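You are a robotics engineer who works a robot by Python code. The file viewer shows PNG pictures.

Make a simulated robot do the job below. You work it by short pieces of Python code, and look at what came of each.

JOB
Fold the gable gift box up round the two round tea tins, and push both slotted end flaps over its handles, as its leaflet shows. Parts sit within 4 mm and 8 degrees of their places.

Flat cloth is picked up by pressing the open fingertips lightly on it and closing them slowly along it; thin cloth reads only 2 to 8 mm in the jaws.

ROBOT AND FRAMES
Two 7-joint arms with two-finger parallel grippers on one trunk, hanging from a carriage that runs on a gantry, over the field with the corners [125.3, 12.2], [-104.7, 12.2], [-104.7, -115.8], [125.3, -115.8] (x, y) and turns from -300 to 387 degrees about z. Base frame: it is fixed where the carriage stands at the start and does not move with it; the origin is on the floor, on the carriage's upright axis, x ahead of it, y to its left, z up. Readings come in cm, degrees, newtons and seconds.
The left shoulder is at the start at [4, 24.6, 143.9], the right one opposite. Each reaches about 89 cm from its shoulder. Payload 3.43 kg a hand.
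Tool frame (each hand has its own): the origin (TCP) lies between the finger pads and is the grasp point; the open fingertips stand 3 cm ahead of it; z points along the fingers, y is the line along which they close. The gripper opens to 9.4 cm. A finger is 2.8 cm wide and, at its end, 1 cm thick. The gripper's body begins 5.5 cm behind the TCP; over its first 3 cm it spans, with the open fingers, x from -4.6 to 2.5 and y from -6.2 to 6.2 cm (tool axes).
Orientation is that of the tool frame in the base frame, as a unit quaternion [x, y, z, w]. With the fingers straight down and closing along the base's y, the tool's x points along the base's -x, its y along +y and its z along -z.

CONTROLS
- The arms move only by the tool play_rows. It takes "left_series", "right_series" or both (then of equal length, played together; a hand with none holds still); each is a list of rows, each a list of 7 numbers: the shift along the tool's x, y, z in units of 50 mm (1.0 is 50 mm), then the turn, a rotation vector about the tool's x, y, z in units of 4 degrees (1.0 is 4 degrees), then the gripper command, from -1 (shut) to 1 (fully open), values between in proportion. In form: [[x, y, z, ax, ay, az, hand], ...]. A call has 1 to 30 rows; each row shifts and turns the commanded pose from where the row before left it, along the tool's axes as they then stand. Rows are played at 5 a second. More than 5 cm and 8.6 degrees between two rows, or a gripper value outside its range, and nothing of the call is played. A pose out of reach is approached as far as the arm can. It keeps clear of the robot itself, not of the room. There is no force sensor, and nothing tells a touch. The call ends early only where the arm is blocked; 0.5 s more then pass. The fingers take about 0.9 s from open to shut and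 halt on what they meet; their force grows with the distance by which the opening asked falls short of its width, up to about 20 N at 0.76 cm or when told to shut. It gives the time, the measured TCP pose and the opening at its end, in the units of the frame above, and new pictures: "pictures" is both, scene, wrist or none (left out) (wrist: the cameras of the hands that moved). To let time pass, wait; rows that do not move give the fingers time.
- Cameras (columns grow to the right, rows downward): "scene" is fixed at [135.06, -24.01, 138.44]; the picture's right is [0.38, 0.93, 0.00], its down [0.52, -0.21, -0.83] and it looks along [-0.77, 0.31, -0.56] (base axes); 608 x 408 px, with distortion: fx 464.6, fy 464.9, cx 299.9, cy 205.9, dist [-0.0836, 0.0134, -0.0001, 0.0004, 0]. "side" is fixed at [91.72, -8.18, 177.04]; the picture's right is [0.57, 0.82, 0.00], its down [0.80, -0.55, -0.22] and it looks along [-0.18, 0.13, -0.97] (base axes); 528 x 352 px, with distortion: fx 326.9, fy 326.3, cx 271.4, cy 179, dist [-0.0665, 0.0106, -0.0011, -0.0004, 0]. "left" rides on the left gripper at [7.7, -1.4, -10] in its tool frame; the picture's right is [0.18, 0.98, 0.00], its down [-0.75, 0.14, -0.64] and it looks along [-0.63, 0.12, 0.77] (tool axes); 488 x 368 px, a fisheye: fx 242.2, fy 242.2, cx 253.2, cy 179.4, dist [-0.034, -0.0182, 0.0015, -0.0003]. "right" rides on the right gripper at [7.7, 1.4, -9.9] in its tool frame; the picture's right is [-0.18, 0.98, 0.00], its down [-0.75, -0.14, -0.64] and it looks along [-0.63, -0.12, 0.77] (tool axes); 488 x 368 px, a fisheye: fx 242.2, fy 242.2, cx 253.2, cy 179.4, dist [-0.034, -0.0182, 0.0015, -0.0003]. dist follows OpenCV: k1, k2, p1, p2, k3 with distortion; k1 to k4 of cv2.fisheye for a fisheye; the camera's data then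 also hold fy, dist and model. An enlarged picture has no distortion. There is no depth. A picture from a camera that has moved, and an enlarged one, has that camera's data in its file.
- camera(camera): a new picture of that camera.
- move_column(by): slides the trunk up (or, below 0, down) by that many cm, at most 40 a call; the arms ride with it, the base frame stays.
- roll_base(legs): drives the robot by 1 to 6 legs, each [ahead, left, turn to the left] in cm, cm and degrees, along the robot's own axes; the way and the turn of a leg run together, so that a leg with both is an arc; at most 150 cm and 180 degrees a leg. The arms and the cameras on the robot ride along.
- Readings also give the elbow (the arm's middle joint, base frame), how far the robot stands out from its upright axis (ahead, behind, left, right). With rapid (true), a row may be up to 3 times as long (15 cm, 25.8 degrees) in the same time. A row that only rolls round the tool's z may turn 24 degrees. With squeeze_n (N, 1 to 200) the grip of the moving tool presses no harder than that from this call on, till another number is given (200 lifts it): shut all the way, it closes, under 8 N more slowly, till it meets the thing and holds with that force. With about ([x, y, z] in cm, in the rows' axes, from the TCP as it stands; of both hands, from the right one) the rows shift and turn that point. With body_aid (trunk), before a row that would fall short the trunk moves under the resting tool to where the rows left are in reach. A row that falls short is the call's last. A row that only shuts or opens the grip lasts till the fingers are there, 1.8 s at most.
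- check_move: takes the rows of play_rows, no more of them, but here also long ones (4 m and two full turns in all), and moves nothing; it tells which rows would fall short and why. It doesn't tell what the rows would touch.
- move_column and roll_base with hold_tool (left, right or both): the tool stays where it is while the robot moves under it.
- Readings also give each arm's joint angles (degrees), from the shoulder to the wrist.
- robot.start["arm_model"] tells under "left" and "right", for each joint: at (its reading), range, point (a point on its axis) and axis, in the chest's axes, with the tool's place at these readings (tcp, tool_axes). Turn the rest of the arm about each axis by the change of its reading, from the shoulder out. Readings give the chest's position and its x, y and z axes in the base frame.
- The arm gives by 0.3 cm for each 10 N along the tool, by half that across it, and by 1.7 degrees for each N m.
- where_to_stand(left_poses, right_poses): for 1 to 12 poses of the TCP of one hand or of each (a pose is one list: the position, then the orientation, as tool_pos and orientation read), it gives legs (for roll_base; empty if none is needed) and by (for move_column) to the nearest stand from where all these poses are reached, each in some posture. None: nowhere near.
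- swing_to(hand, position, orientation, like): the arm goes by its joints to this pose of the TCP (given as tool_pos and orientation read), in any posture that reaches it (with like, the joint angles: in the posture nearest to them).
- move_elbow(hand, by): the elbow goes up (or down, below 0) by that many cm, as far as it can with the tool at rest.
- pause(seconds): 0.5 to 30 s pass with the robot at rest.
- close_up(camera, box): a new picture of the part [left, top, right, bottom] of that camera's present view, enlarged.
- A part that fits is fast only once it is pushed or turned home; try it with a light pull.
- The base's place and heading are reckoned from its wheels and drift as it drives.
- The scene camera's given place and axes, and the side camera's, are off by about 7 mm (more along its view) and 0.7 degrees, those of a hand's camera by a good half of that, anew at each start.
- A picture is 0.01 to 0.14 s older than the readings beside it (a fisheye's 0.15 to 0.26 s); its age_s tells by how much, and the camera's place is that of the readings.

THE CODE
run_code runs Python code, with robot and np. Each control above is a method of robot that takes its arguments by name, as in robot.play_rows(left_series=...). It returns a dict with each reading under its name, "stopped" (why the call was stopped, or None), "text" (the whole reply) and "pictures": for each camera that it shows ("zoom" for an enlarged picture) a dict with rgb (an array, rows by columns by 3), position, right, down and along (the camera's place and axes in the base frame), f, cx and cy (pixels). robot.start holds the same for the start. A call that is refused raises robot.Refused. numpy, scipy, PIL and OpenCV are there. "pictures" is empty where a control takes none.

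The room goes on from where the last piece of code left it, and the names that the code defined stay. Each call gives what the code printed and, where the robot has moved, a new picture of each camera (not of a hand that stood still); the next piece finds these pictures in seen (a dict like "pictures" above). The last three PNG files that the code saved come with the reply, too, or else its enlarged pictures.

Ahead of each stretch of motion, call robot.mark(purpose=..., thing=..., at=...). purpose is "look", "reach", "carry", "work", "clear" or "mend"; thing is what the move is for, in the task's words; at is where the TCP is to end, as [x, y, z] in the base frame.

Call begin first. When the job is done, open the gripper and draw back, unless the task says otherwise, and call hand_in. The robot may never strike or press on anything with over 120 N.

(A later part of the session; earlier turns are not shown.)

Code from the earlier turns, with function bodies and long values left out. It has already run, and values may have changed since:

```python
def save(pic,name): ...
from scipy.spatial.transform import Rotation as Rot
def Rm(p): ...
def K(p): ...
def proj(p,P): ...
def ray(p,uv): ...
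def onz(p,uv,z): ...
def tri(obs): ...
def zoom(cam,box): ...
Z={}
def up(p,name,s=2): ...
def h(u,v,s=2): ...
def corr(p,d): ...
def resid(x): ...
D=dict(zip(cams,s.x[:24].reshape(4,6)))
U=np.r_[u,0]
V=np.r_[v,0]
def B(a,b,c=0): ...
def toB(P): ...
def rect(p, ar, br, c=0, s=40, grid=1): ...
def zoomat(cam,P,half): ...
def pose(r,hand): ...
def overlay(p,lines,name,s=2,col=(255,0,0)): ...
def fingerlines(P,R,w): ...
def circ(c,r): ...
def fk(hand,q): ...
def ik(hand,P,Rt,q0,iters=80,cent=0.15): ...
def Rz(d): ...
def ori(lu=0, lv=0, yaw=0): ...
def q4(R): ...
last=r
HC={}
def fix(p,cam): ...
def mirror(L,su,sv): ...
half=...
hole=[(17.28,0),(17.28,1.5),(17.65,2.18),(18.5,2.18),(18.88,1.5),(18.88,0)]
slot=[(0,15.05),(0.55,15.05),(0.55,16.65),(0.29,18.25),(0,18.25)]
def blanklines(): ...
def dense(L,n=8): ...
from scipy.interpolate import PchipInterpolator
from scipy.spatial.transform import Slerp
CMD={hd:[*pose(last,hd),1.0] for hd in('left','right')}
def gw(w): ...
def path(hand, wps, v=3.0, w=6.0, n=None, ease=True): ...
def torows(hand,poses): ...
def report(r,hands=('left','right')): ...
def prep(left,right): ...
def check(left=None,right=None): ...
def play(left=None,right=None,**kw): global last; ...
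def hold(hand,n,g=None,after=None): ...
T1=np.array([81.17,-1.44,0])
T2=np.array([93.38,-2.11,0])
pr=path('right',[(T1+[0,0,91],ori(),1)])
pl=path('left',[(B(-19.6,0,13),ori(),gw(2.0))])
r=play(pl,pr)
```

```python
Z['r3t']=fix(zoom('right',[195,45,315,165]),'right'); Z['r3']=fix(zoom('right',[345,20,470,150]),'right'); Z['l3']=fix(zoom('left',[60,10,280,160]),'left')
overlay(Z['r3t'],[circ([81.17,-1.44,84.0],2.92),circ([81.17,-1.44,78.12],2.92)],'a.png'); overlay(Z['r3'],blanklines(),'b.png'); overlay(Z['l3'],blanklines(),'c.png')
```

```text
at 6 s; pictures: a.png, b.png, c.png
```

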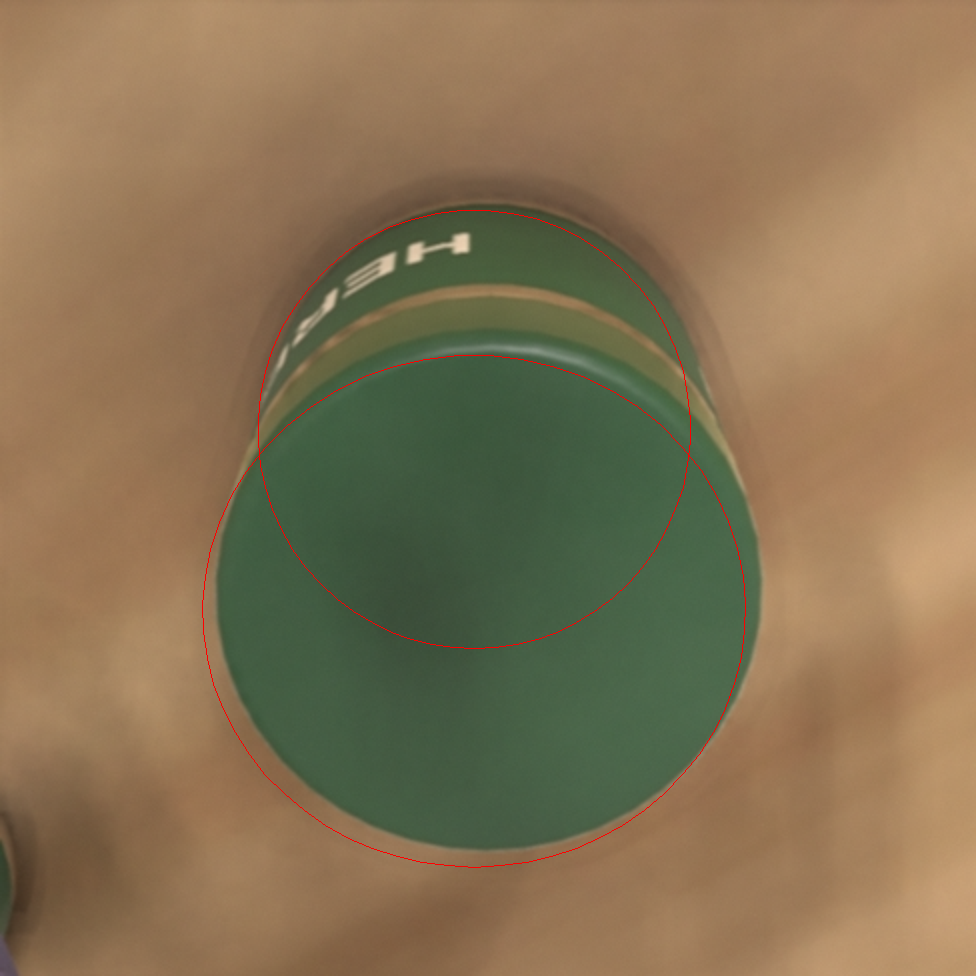

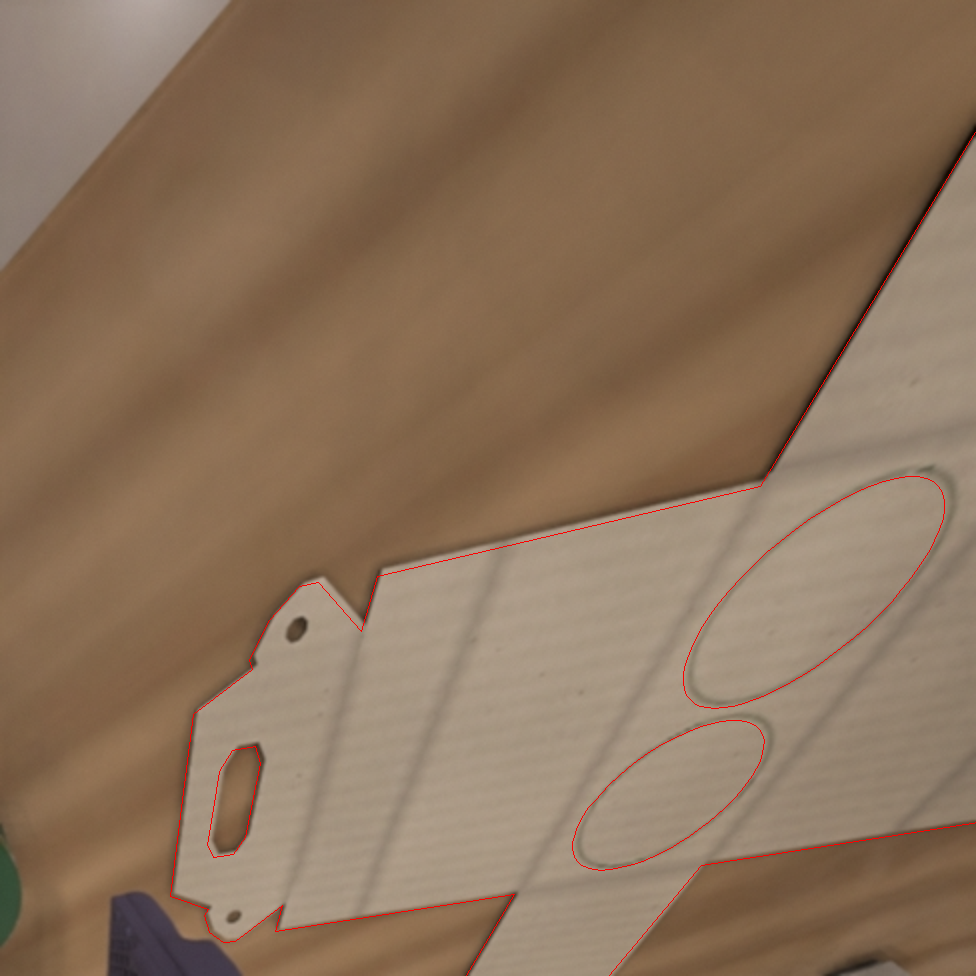

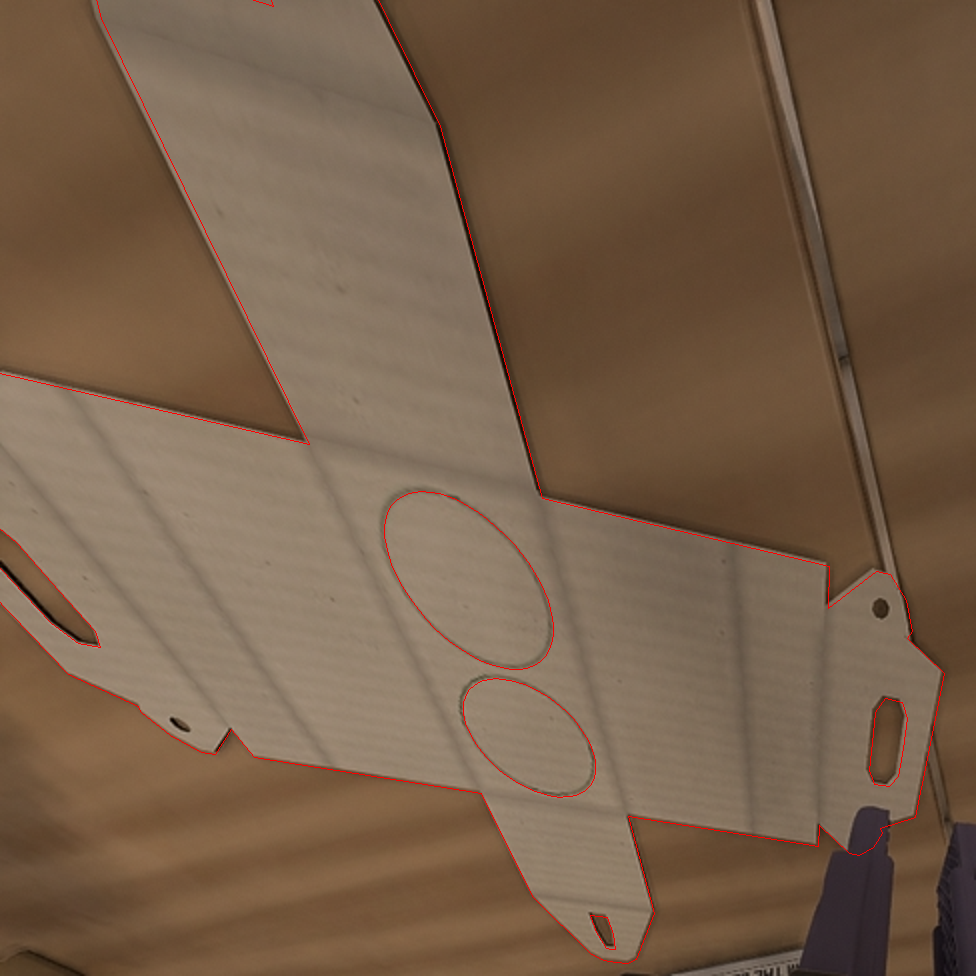

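```python
T1c=T1-0.2*U-0.17*V
pr=path('right',[(T1c+[0,0,83.3],ori(),gw(8.2))],v=2.5)
pr+=hold('right',1,-1,pr)
r=play(right=pr,squeeze_n=20)
if 5.2<r['right_gripper_width']<6.2:
    robot.mark(purpose='carry',thing='round tea tin',at=[float(x) for x in B(0,3.1,5.2)])
    P=CMD['right'][0]
    pr=path('right',[(P+[0,0,3]-0.5*U,None,None),(B(3,2.9,8.5),None,None),(B(-0.05,3.1,7),None,None),(B(-0.05,3.1,5.5),None,None)],v=3.2)
    r=play(right=pr)
```

```text
t 8.2 stopped None
right B [30.84 -0.41  4.92] err [ 0.06 -0.05 -0.1 ] ang 0.29 w 5.81 q [64.3, 41.0, -117.5, 80.6, -42.9, -12.4, 128.6]
t 11.6 stopped None
right B [-0.26  3.35  6.26] err [-0.21  0.25  0.76] ang 0.58 w 5.75 q [60.8, -2.5, -110.3, 52.7, -57.7, -13.0, 146.3]
at 12 s; pictures: scene, right, side
```

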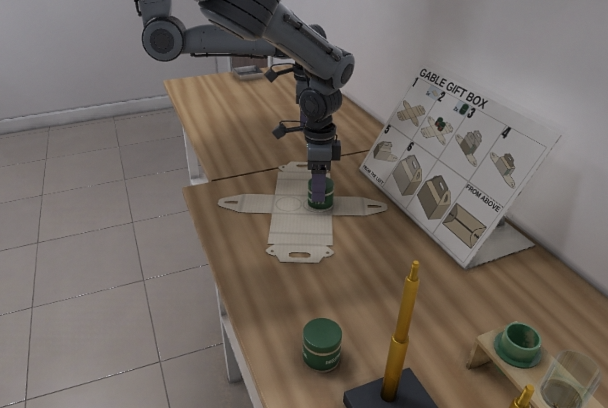

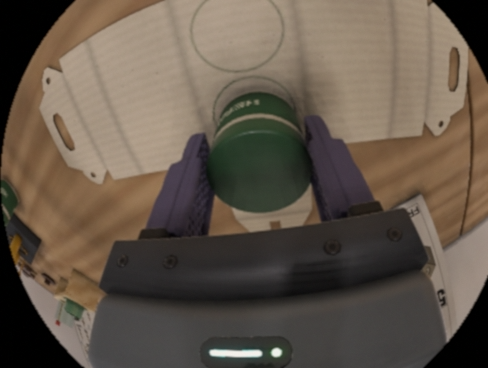

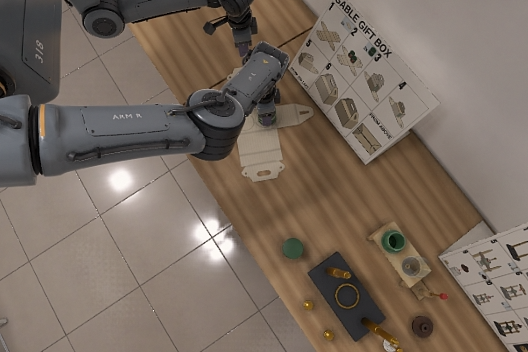

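```python
print(last['text'])
r=robot.camera(camera='right'); print(r['text'])
p=fix(zoom('right',[185,20,325,160]),'right'); print(p['position'], toB(p['position']))
P,R=pose(last,'right'); print(toB(P+R@np.array([7.7,1.4,-9.9])))
overlay(p,blanklines(),'a.png')
p=fix(zoom('left',[40,50,160,170]),'left'); overlay(p,blanklines(),'b.png')
p=fix(zoom('scene',[270,160,370,230]),'scene'); overlay(p,blanklines(),'c.png')
```

```text
time: 11.6
left_tool_pos: [35.31, 19.8, 91.2]
left_orientation: [-0.539, 0.842, -0.001, -0.001]
left_gripper_width: 2.02
left_joint angles: [0.3, -5.7, 8.1, 94.9, -52.1, -97.2, 44.2]
left_elbow: [19.56, -10.12, 110.27]
right_tool_pos: [54.24, 14.8, 84.54]
right_orientation: [-0.54, 0.842, 0.001, 0.005]
right_gripper_width: 5.75
right_joint angles: [60.8, -2.5, -110.3, 52.7, -57.7, -13.0, 146.3]
right_elbow: [68.41, -4.92, 126.58]
right joints allow a turn about the tool's z of: [140.0, -340.0]
trunk travel left (down, up): [-67.2, 10.9]
robot x, y, heading: [36.42, -26.27, 64.9]
stands out: [52.1, 9.4, 31.2, 30.9]
chest position: [36.09, -25.82, 143.96]
chest axes: [[0.4252, 0.9051, 0.0009], [-0.9051, 0.4252, -0.0004], [-0.0007, -0.0007, 1.0]]
taken
[49.84  8.29 94.23] [-1.55 -4.41 15.95]
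[-1.71 -4.44 16.08]
at 12 s; pictures: a.png, b.png, c.png
```

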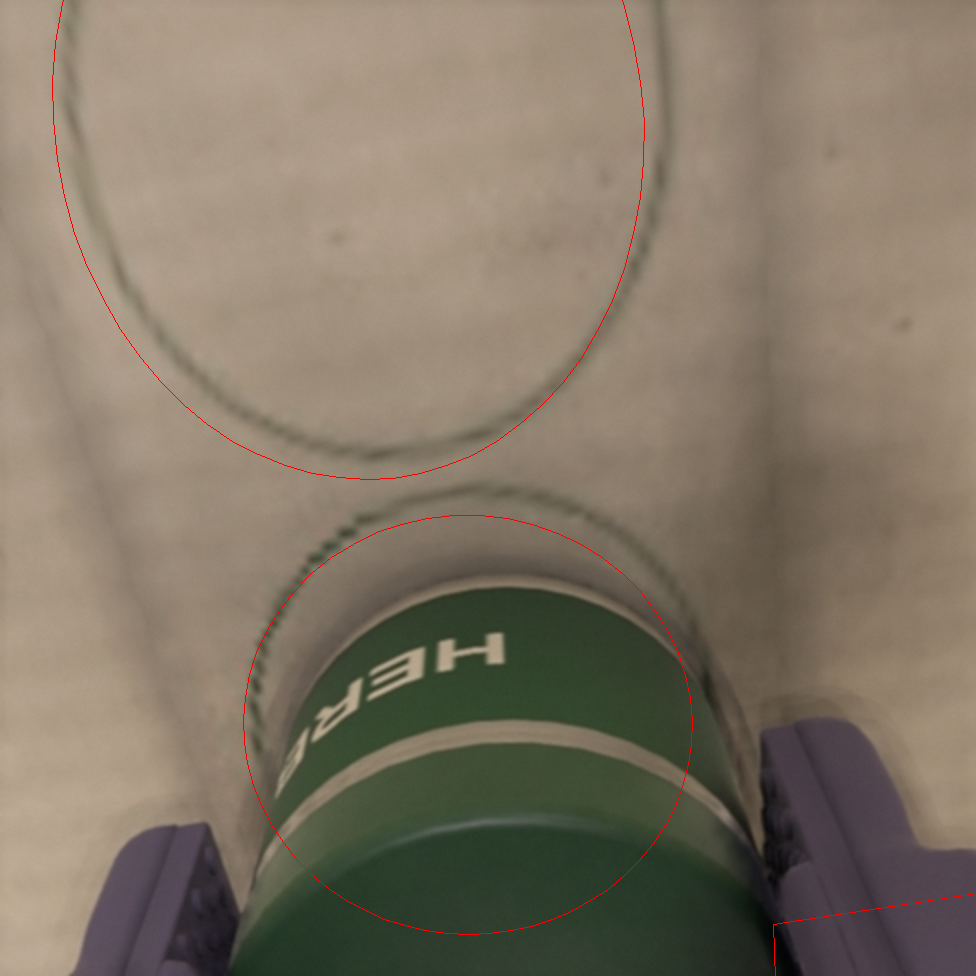

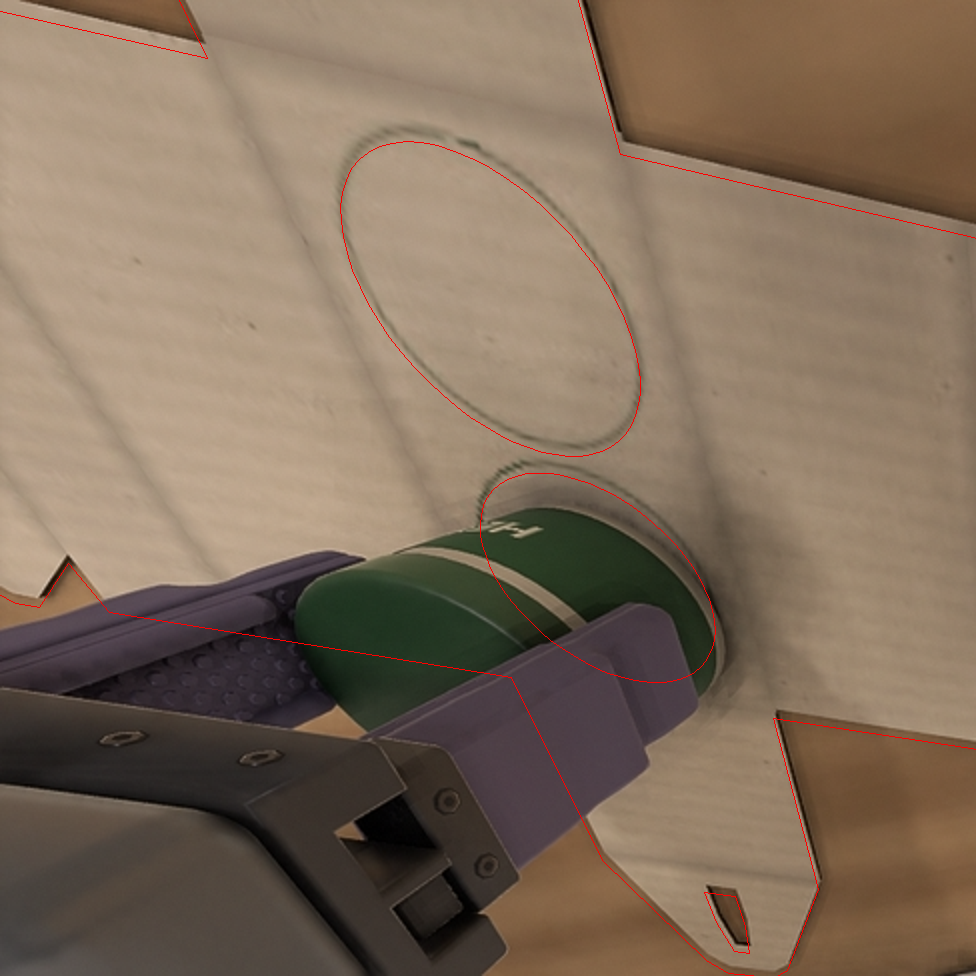

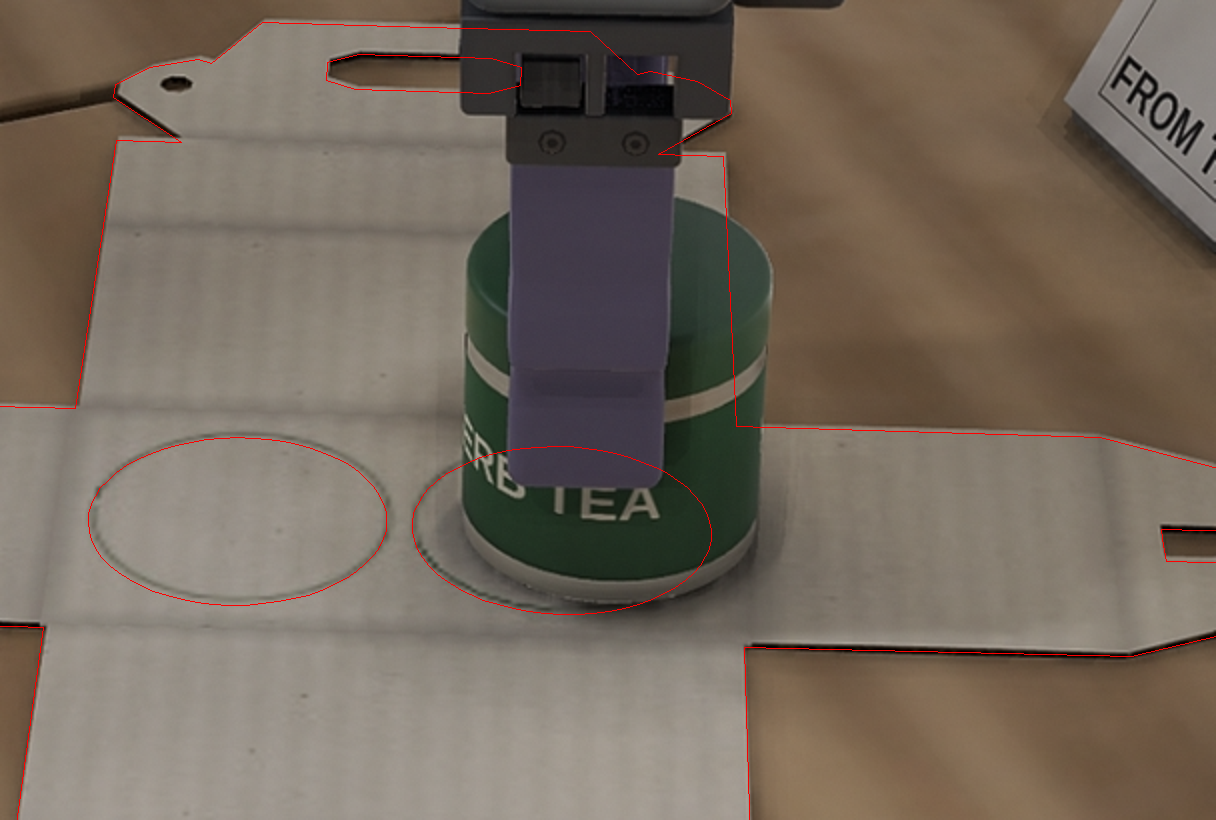

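```python
ps=fix(zoom('scene',[295,165,350,220]),'scene'); pr_=fix(zoom('right',[190,70,325,225]),'right'); pl_=fix(zoom('left',[50,80,130,160]),'left')
def tinlines(a,b,c=0,H=5.88): return [circ(B(a,b,c),2.9),circ(B(a,b,c+H),2.92)]
L=tinlines(-0.3,4.1)
overlay(ps,L+fingerlines(*pose(last,'right'),5.75),'a.png'); overlay(pr_,L,'b.png'); overlay(pl_,L,'c.png')
```

```text
at 12 s; pictures: a.png, b.png, c.png
```

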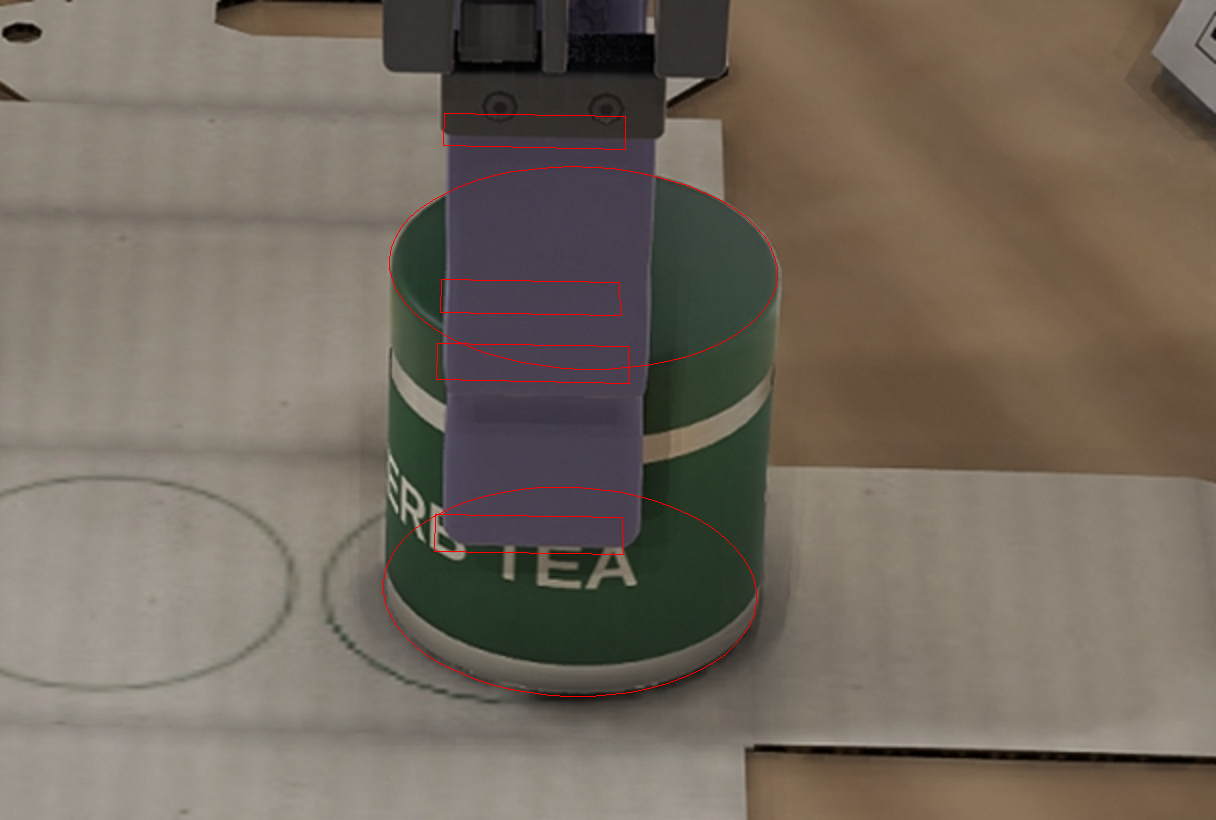

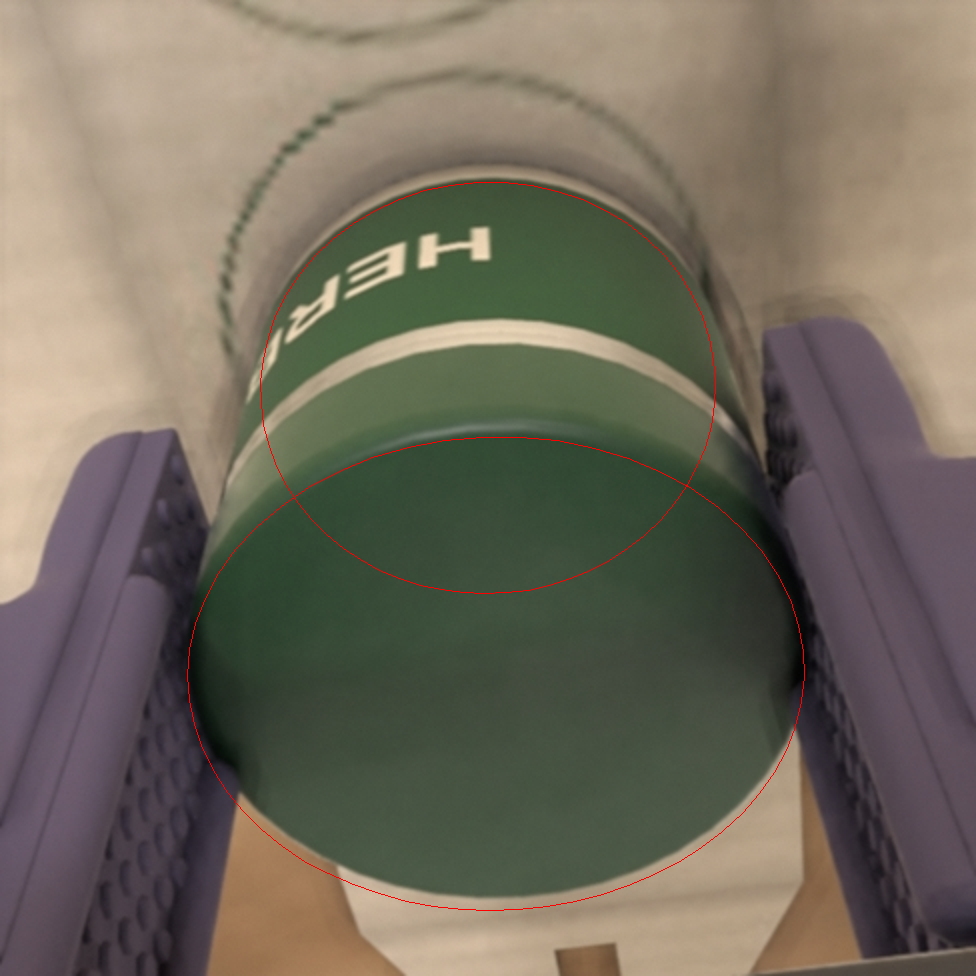

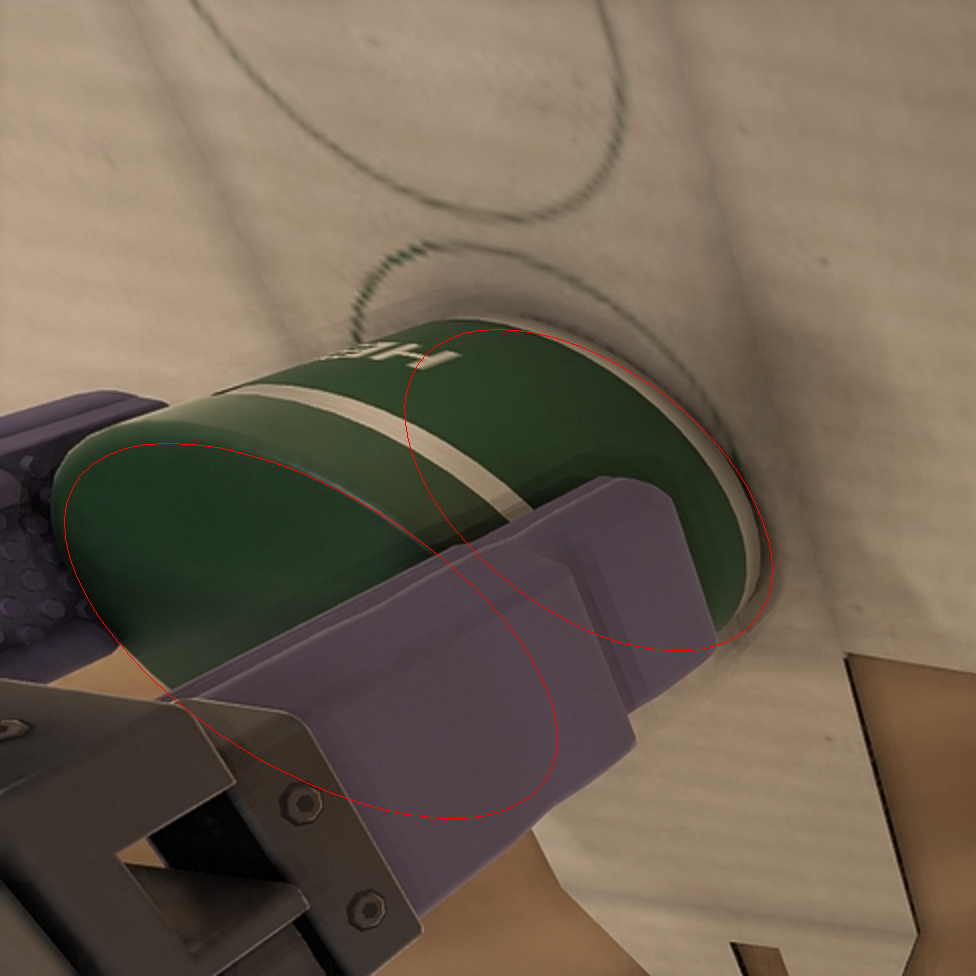

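```python
robot.mark(purpose='mend',thing='round tea tin',at=[float(x) for x in B(-0.03,2.55,6.2)])
pr=[(B(-0.05,3.1,6.2),ori(),-1),(B(-0.05,3.05,6.6),ori(),-1),(B(-0.04,2.75,6.65),ori(),-1),(B(-0.03,2.55,6.55),ori(),-1),(B(-0.03,2.55,6.3),ori(),-1),(B(-0.03,2.55,6.15),ori(),-1)]
r=play(right=pr); print(r['chest position'])
ps=fix(zoom('scene',[295,165,350,220]),'scene'); pr_=fix(zoom('right',[190,50,325,205]),'right'); pl_=fix(zoom('left',[50,80,130,160]),'left')
L=tinlines(-0.05,3.15)+[circ(B(-0.05,-3.25),2.95)]
overlay(ps,L,'a.png'); overlay(pr_,L,'b.png'); overlay(pl_,L,'c.png')
```

```text
t 13.3 stopped None
right B [0.   2.59 6.3 ] err [0.03 0.04 0.15] ang 0.37 w 5.76 q [61.2, -1.4, -111.1, 55.7, -57.6, -13.4, 148.2]
[36.15, -25.98, 143.83]
at 13 s; pictures: scene, right, side, a.png, b.png, c.png
```

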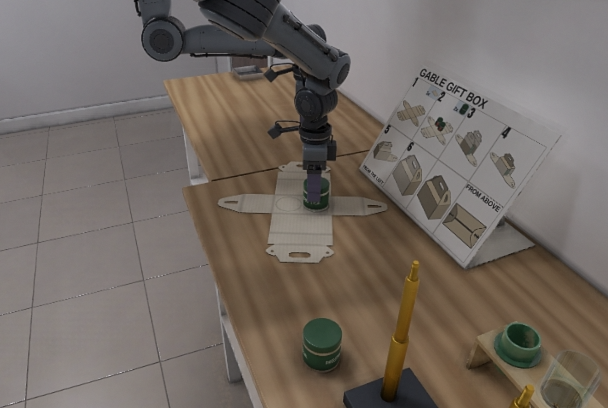

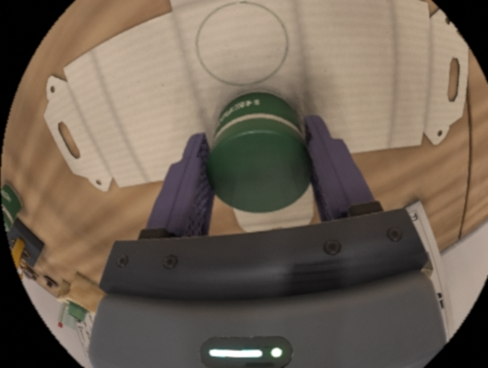

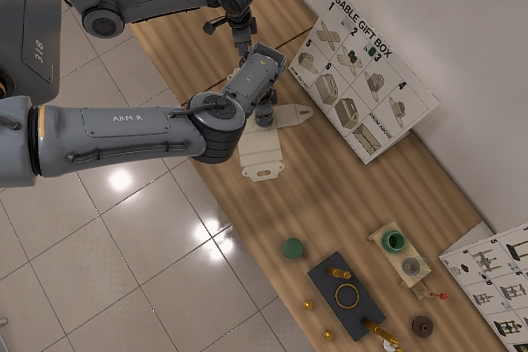

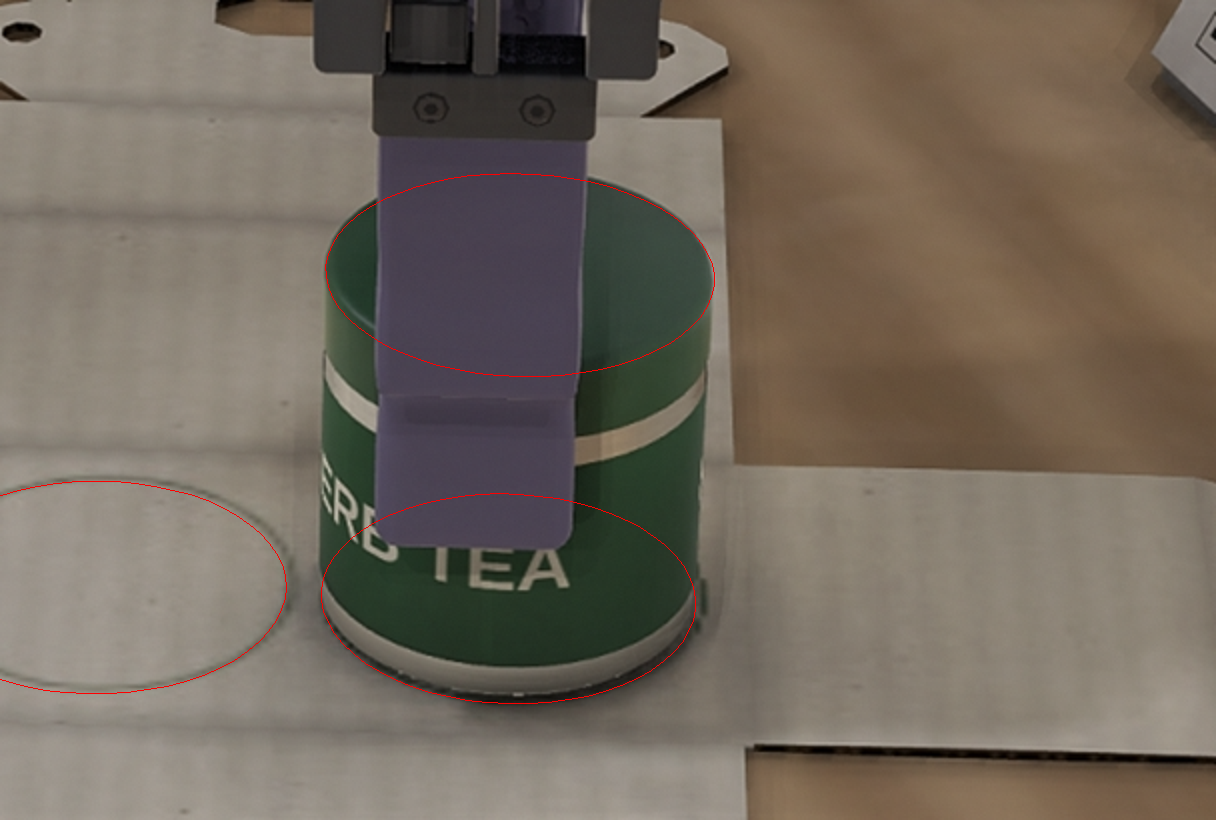

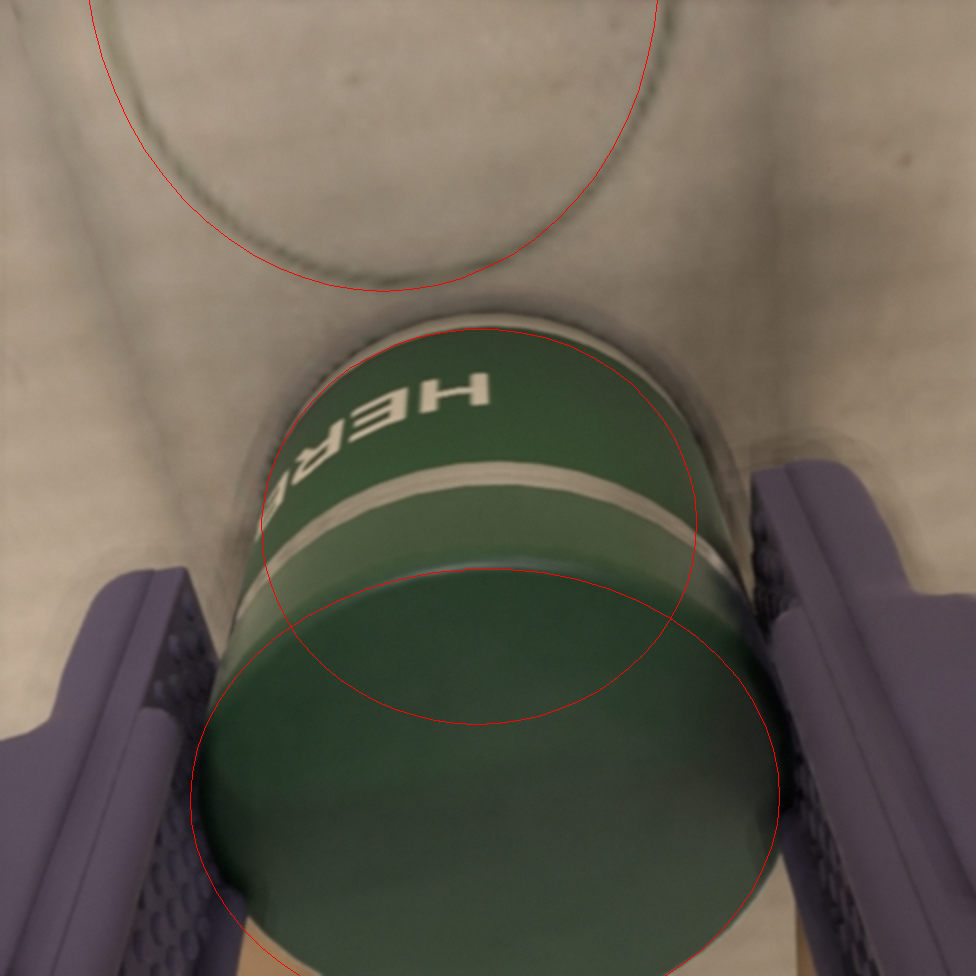

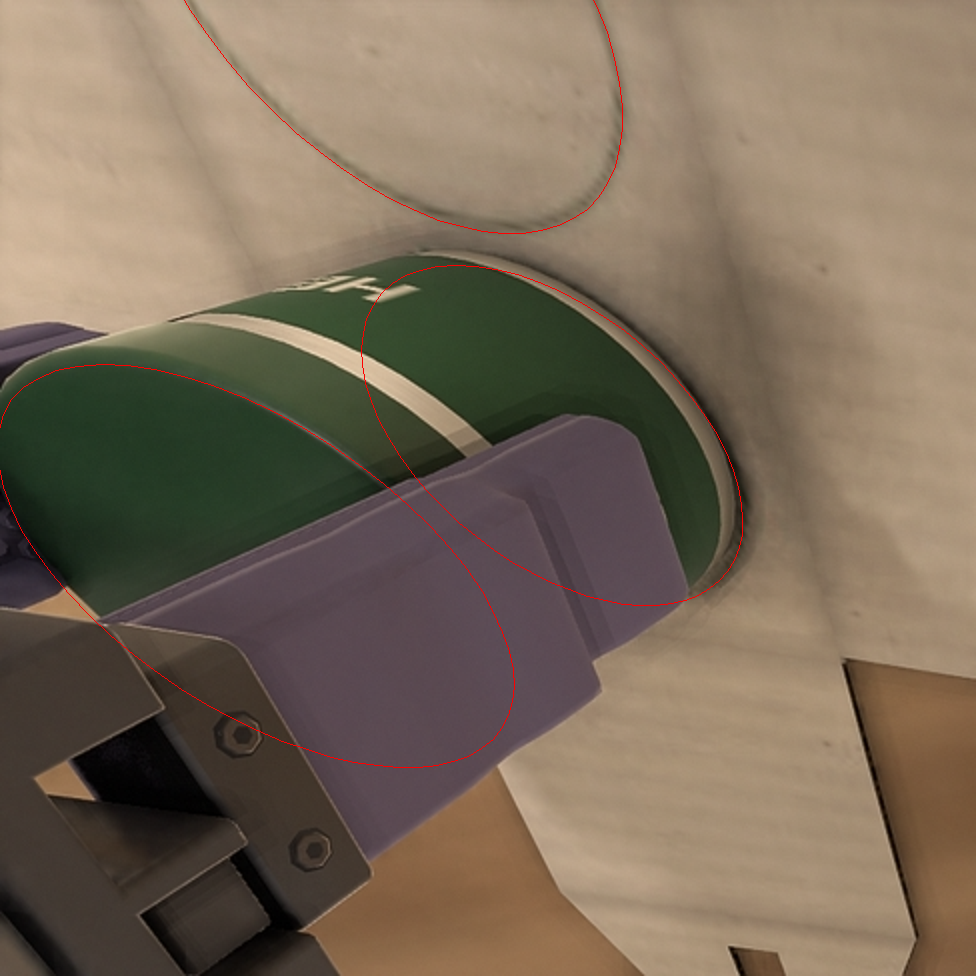

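```python
robot.mark(purpose='clear',thing='round tea tin',at=[float(x) for x in B(0,2.55,10.5)])
r=play(right=hold('right',1,gw(8.2)))
robot.mark(purpose='reach',thing='second round tea tin',at=[93.2,-2.2,83.3])
T2c=T2-0.25*U-0.17*V
pr=path('right',[(B(0.3,2.5,10.2),None,None),(B(8,2.5,12.5),None,None),(T2c+[-3,1,91],None,None),(T2c+[0,0,89],None,None)],v=4)
check(right=pr)
r=play(right=pr)
p=fix(zoom('right',[195,55,315,175]),'right')
overlay(p,[circ([*T2c[:2],84.0],2.92),circ([*T2c[:2],78.12],2.92)],'a.png')
```

```text
t 14.0 stopped None
right B [0.05 2.48 6.16] err [ 0.08 -0.07  0.01] ang 0.37 w 8.14 q [61.1, -1.5, -111.1, 55.5, -57.6, -13.4, 148.1]
15 rows: every row is in reach
t 17.5 stopped None
right B [42.19  4.24 10.66] err [ 0.08  0.13 -0.06] ang 0.12 w 8.14 q [70.3, 50.5, -114.8, 74.7, -48.2, -2.4, 115.6]
at 17 s; pictures: scene, right, side, a.png
```

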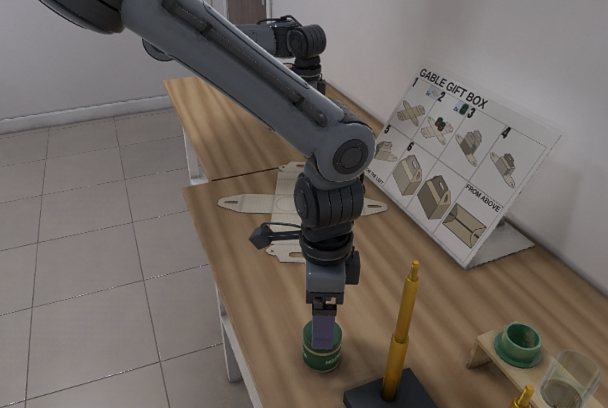

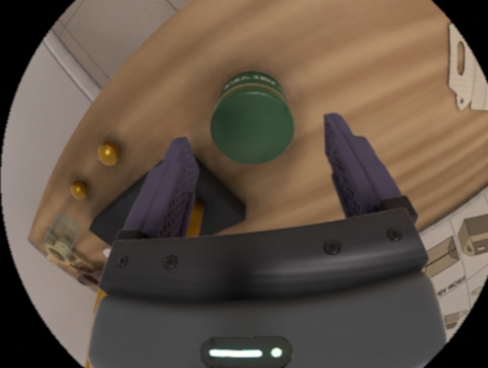

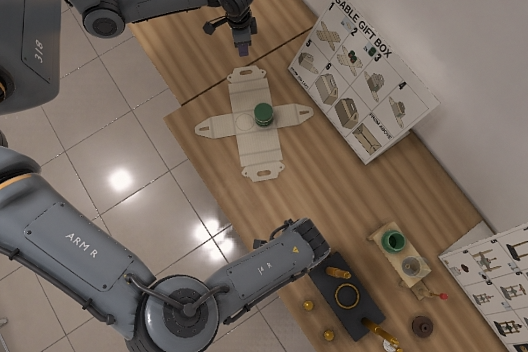

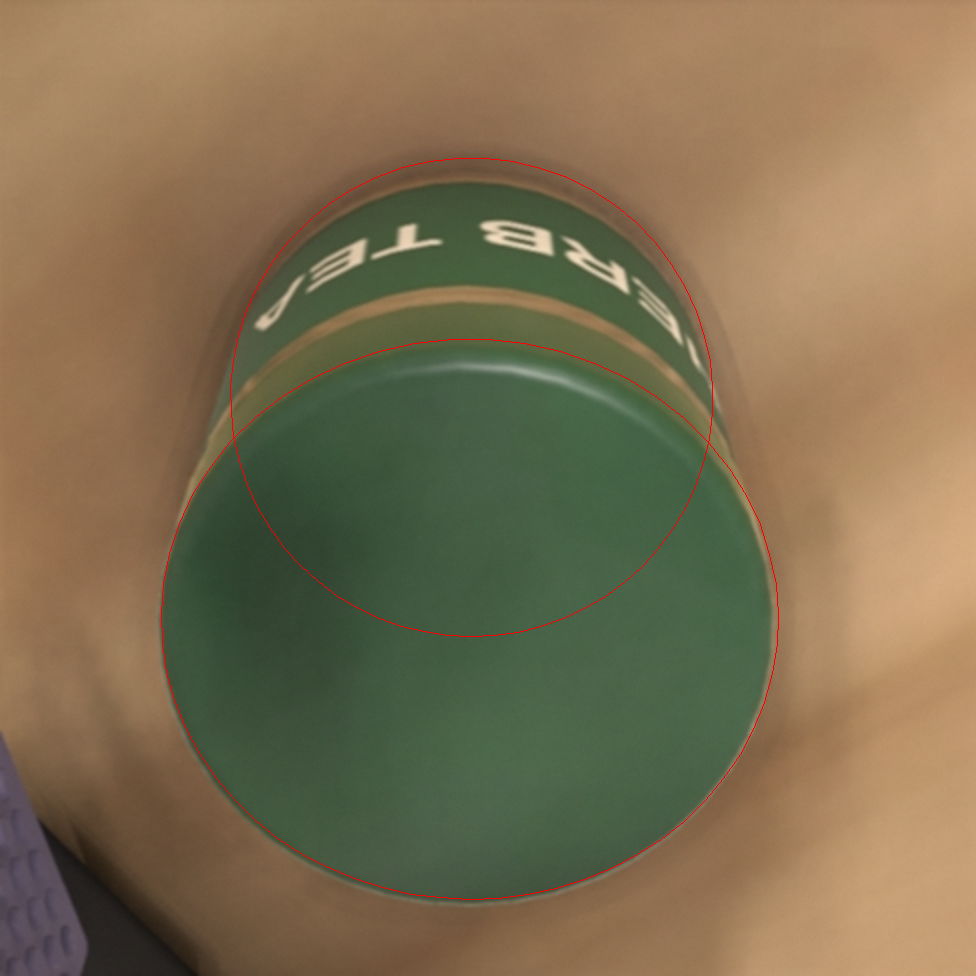

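```python
pr=path('right',[(T2c+0.1*V+[0,0,83.3],ori(),None)],v=2.5)
pr+=hold('right',4,-1,pr)
r=play(right=pr,squeeze_n=200)
if 5.2<r['right_gripper_width']<6.2:
    robot.mark(purpose='carry',thing='second round tea tin',at=[float(x) for x in B(0,-3.25,5.1)])
    P=CMD['right'][0]
    pr=path('right',[(P+[0,0,3]-1*U,None,None),(B(20,-2,9.5),None,None),(B(4,-4,8.3),None,None),(B(0,-3.9,7),None,None)],v=3.5)
    r=play(right=pr)
    P,R=pose(r,'right'); b=toB(P)
    ps=fix(zoom('scene',[260,165,340,220]),'scene'); pr_=fix(zoom('right',[190,50,325,215]),'right')
    L=tinlines(b[0],b[1],b[2]-5.08)+[circ(B(-0.05,-3.25),2.95)]
    overlay(ps,L,'a.png'); overlay(pr_,L,'b.png')
```

```text
t 19.8 stopped None
right B [42.06  4.29  4.9 ] err [-0.05  0.08 -0.12] ang 0.12 w 5.81 q [63.8, 43.6, -116.4, 63.0, -41.8, 1.0, 114.1]
t 23.6 stopped None
right B [ 0.08 -3.91  7.17] err [ 0.08 -0.01  0.17] ang 0.12 w 5.81 q [59.0, 4.5, -108.4, 71.8, -60.6, -23.2, 155.8]
at 24 s; pictures: scene, right, side, a.png, b.png
```

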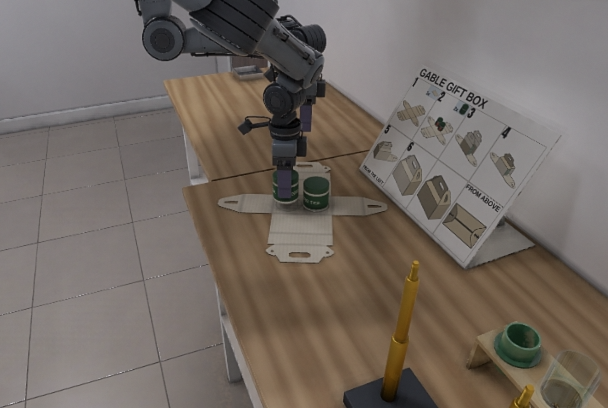

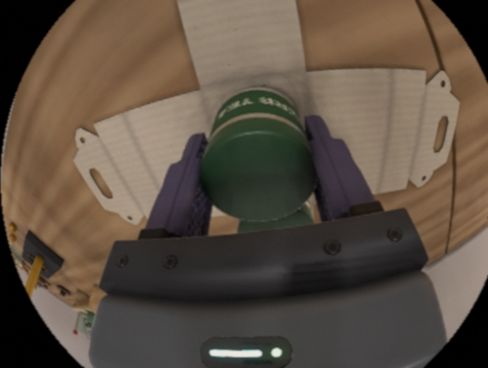

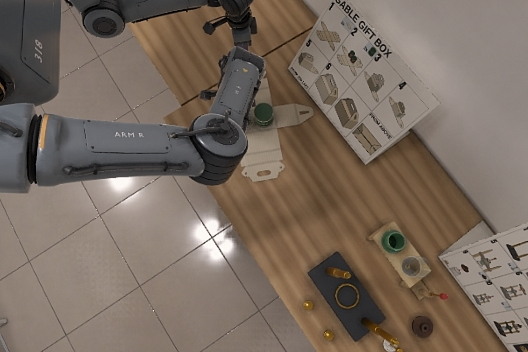

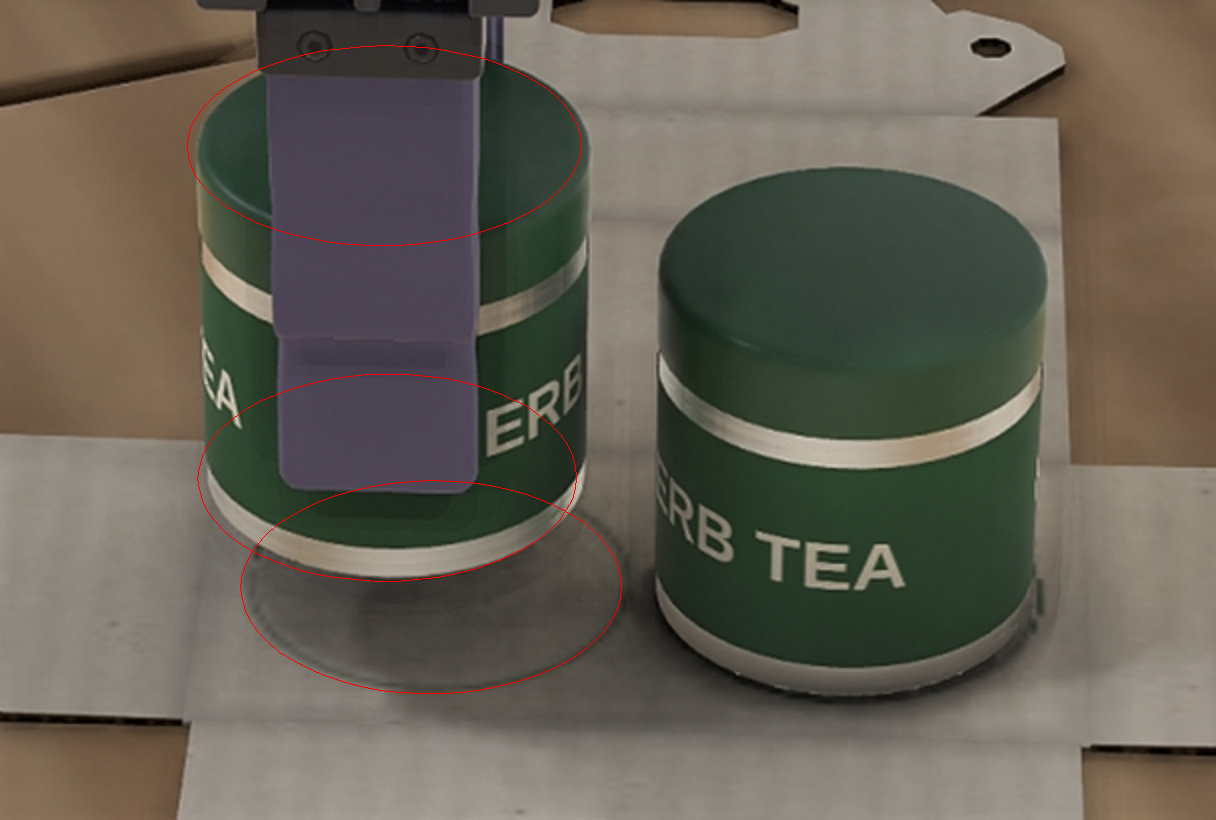

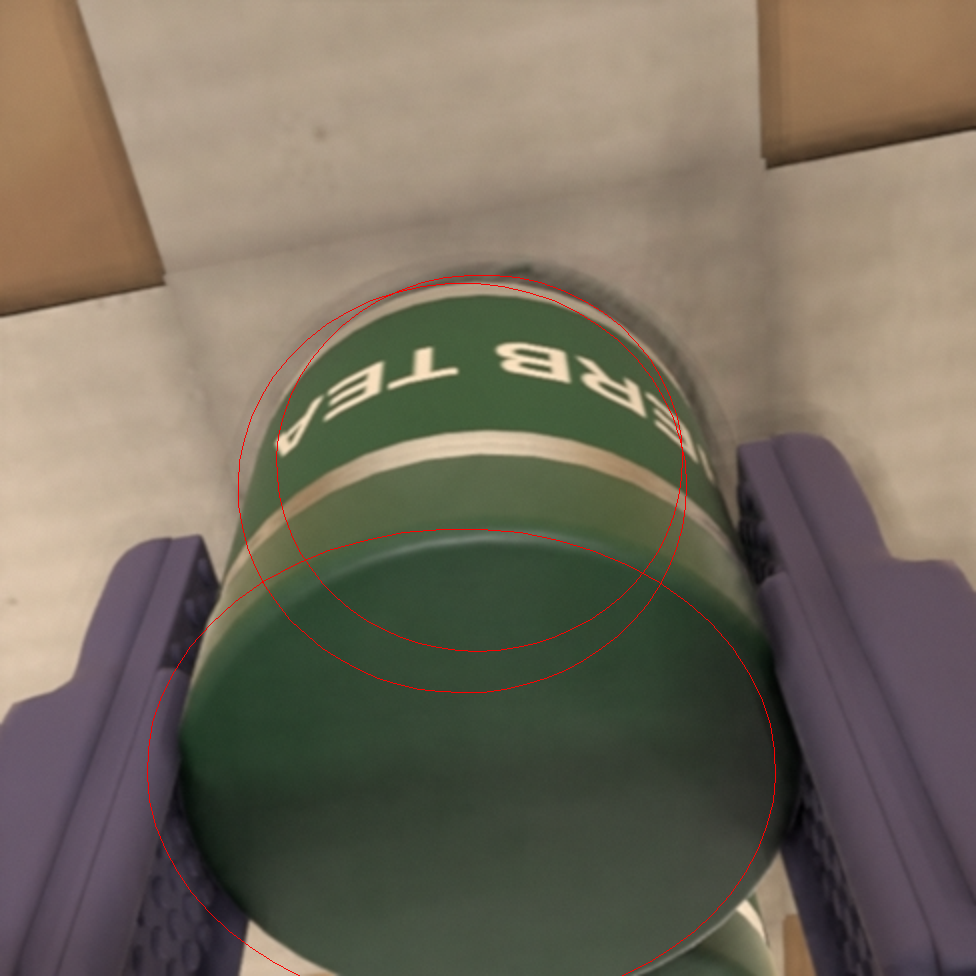

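```python
pr=path('right',[(B(-0.08,-3.35,5.9),None,None),(B(-0.08,-3.33,4.9),None,None)],v=0.7)
r=play(right=pr)
ps=fix(zoom('scene',[260,165,340,220]),'scene'); pr_=fix(zoom('right',[150,20,365,215]),'right'); pl_=fix(zoom('left',[40,15,150,130]),'left')
L=tinlines(-0.05,-3.25)
overlay(ps,L,'a.png'); overlay(pr_,blanklines(),'b.png'); overlay(pl_,blanklines(),'c.png')
```

```text
t 24.6 stopped None
right B [ 0.01 -3.25  5.14] err [0.09 0.08 0.24] ang 0.17 w 5.81 q [57.2, 2.7, -109.2, 66.4, -57.9, -22.2, 152.3]
at 25 s; pictures: scene, right, side, a.png, b.png, c.png
```

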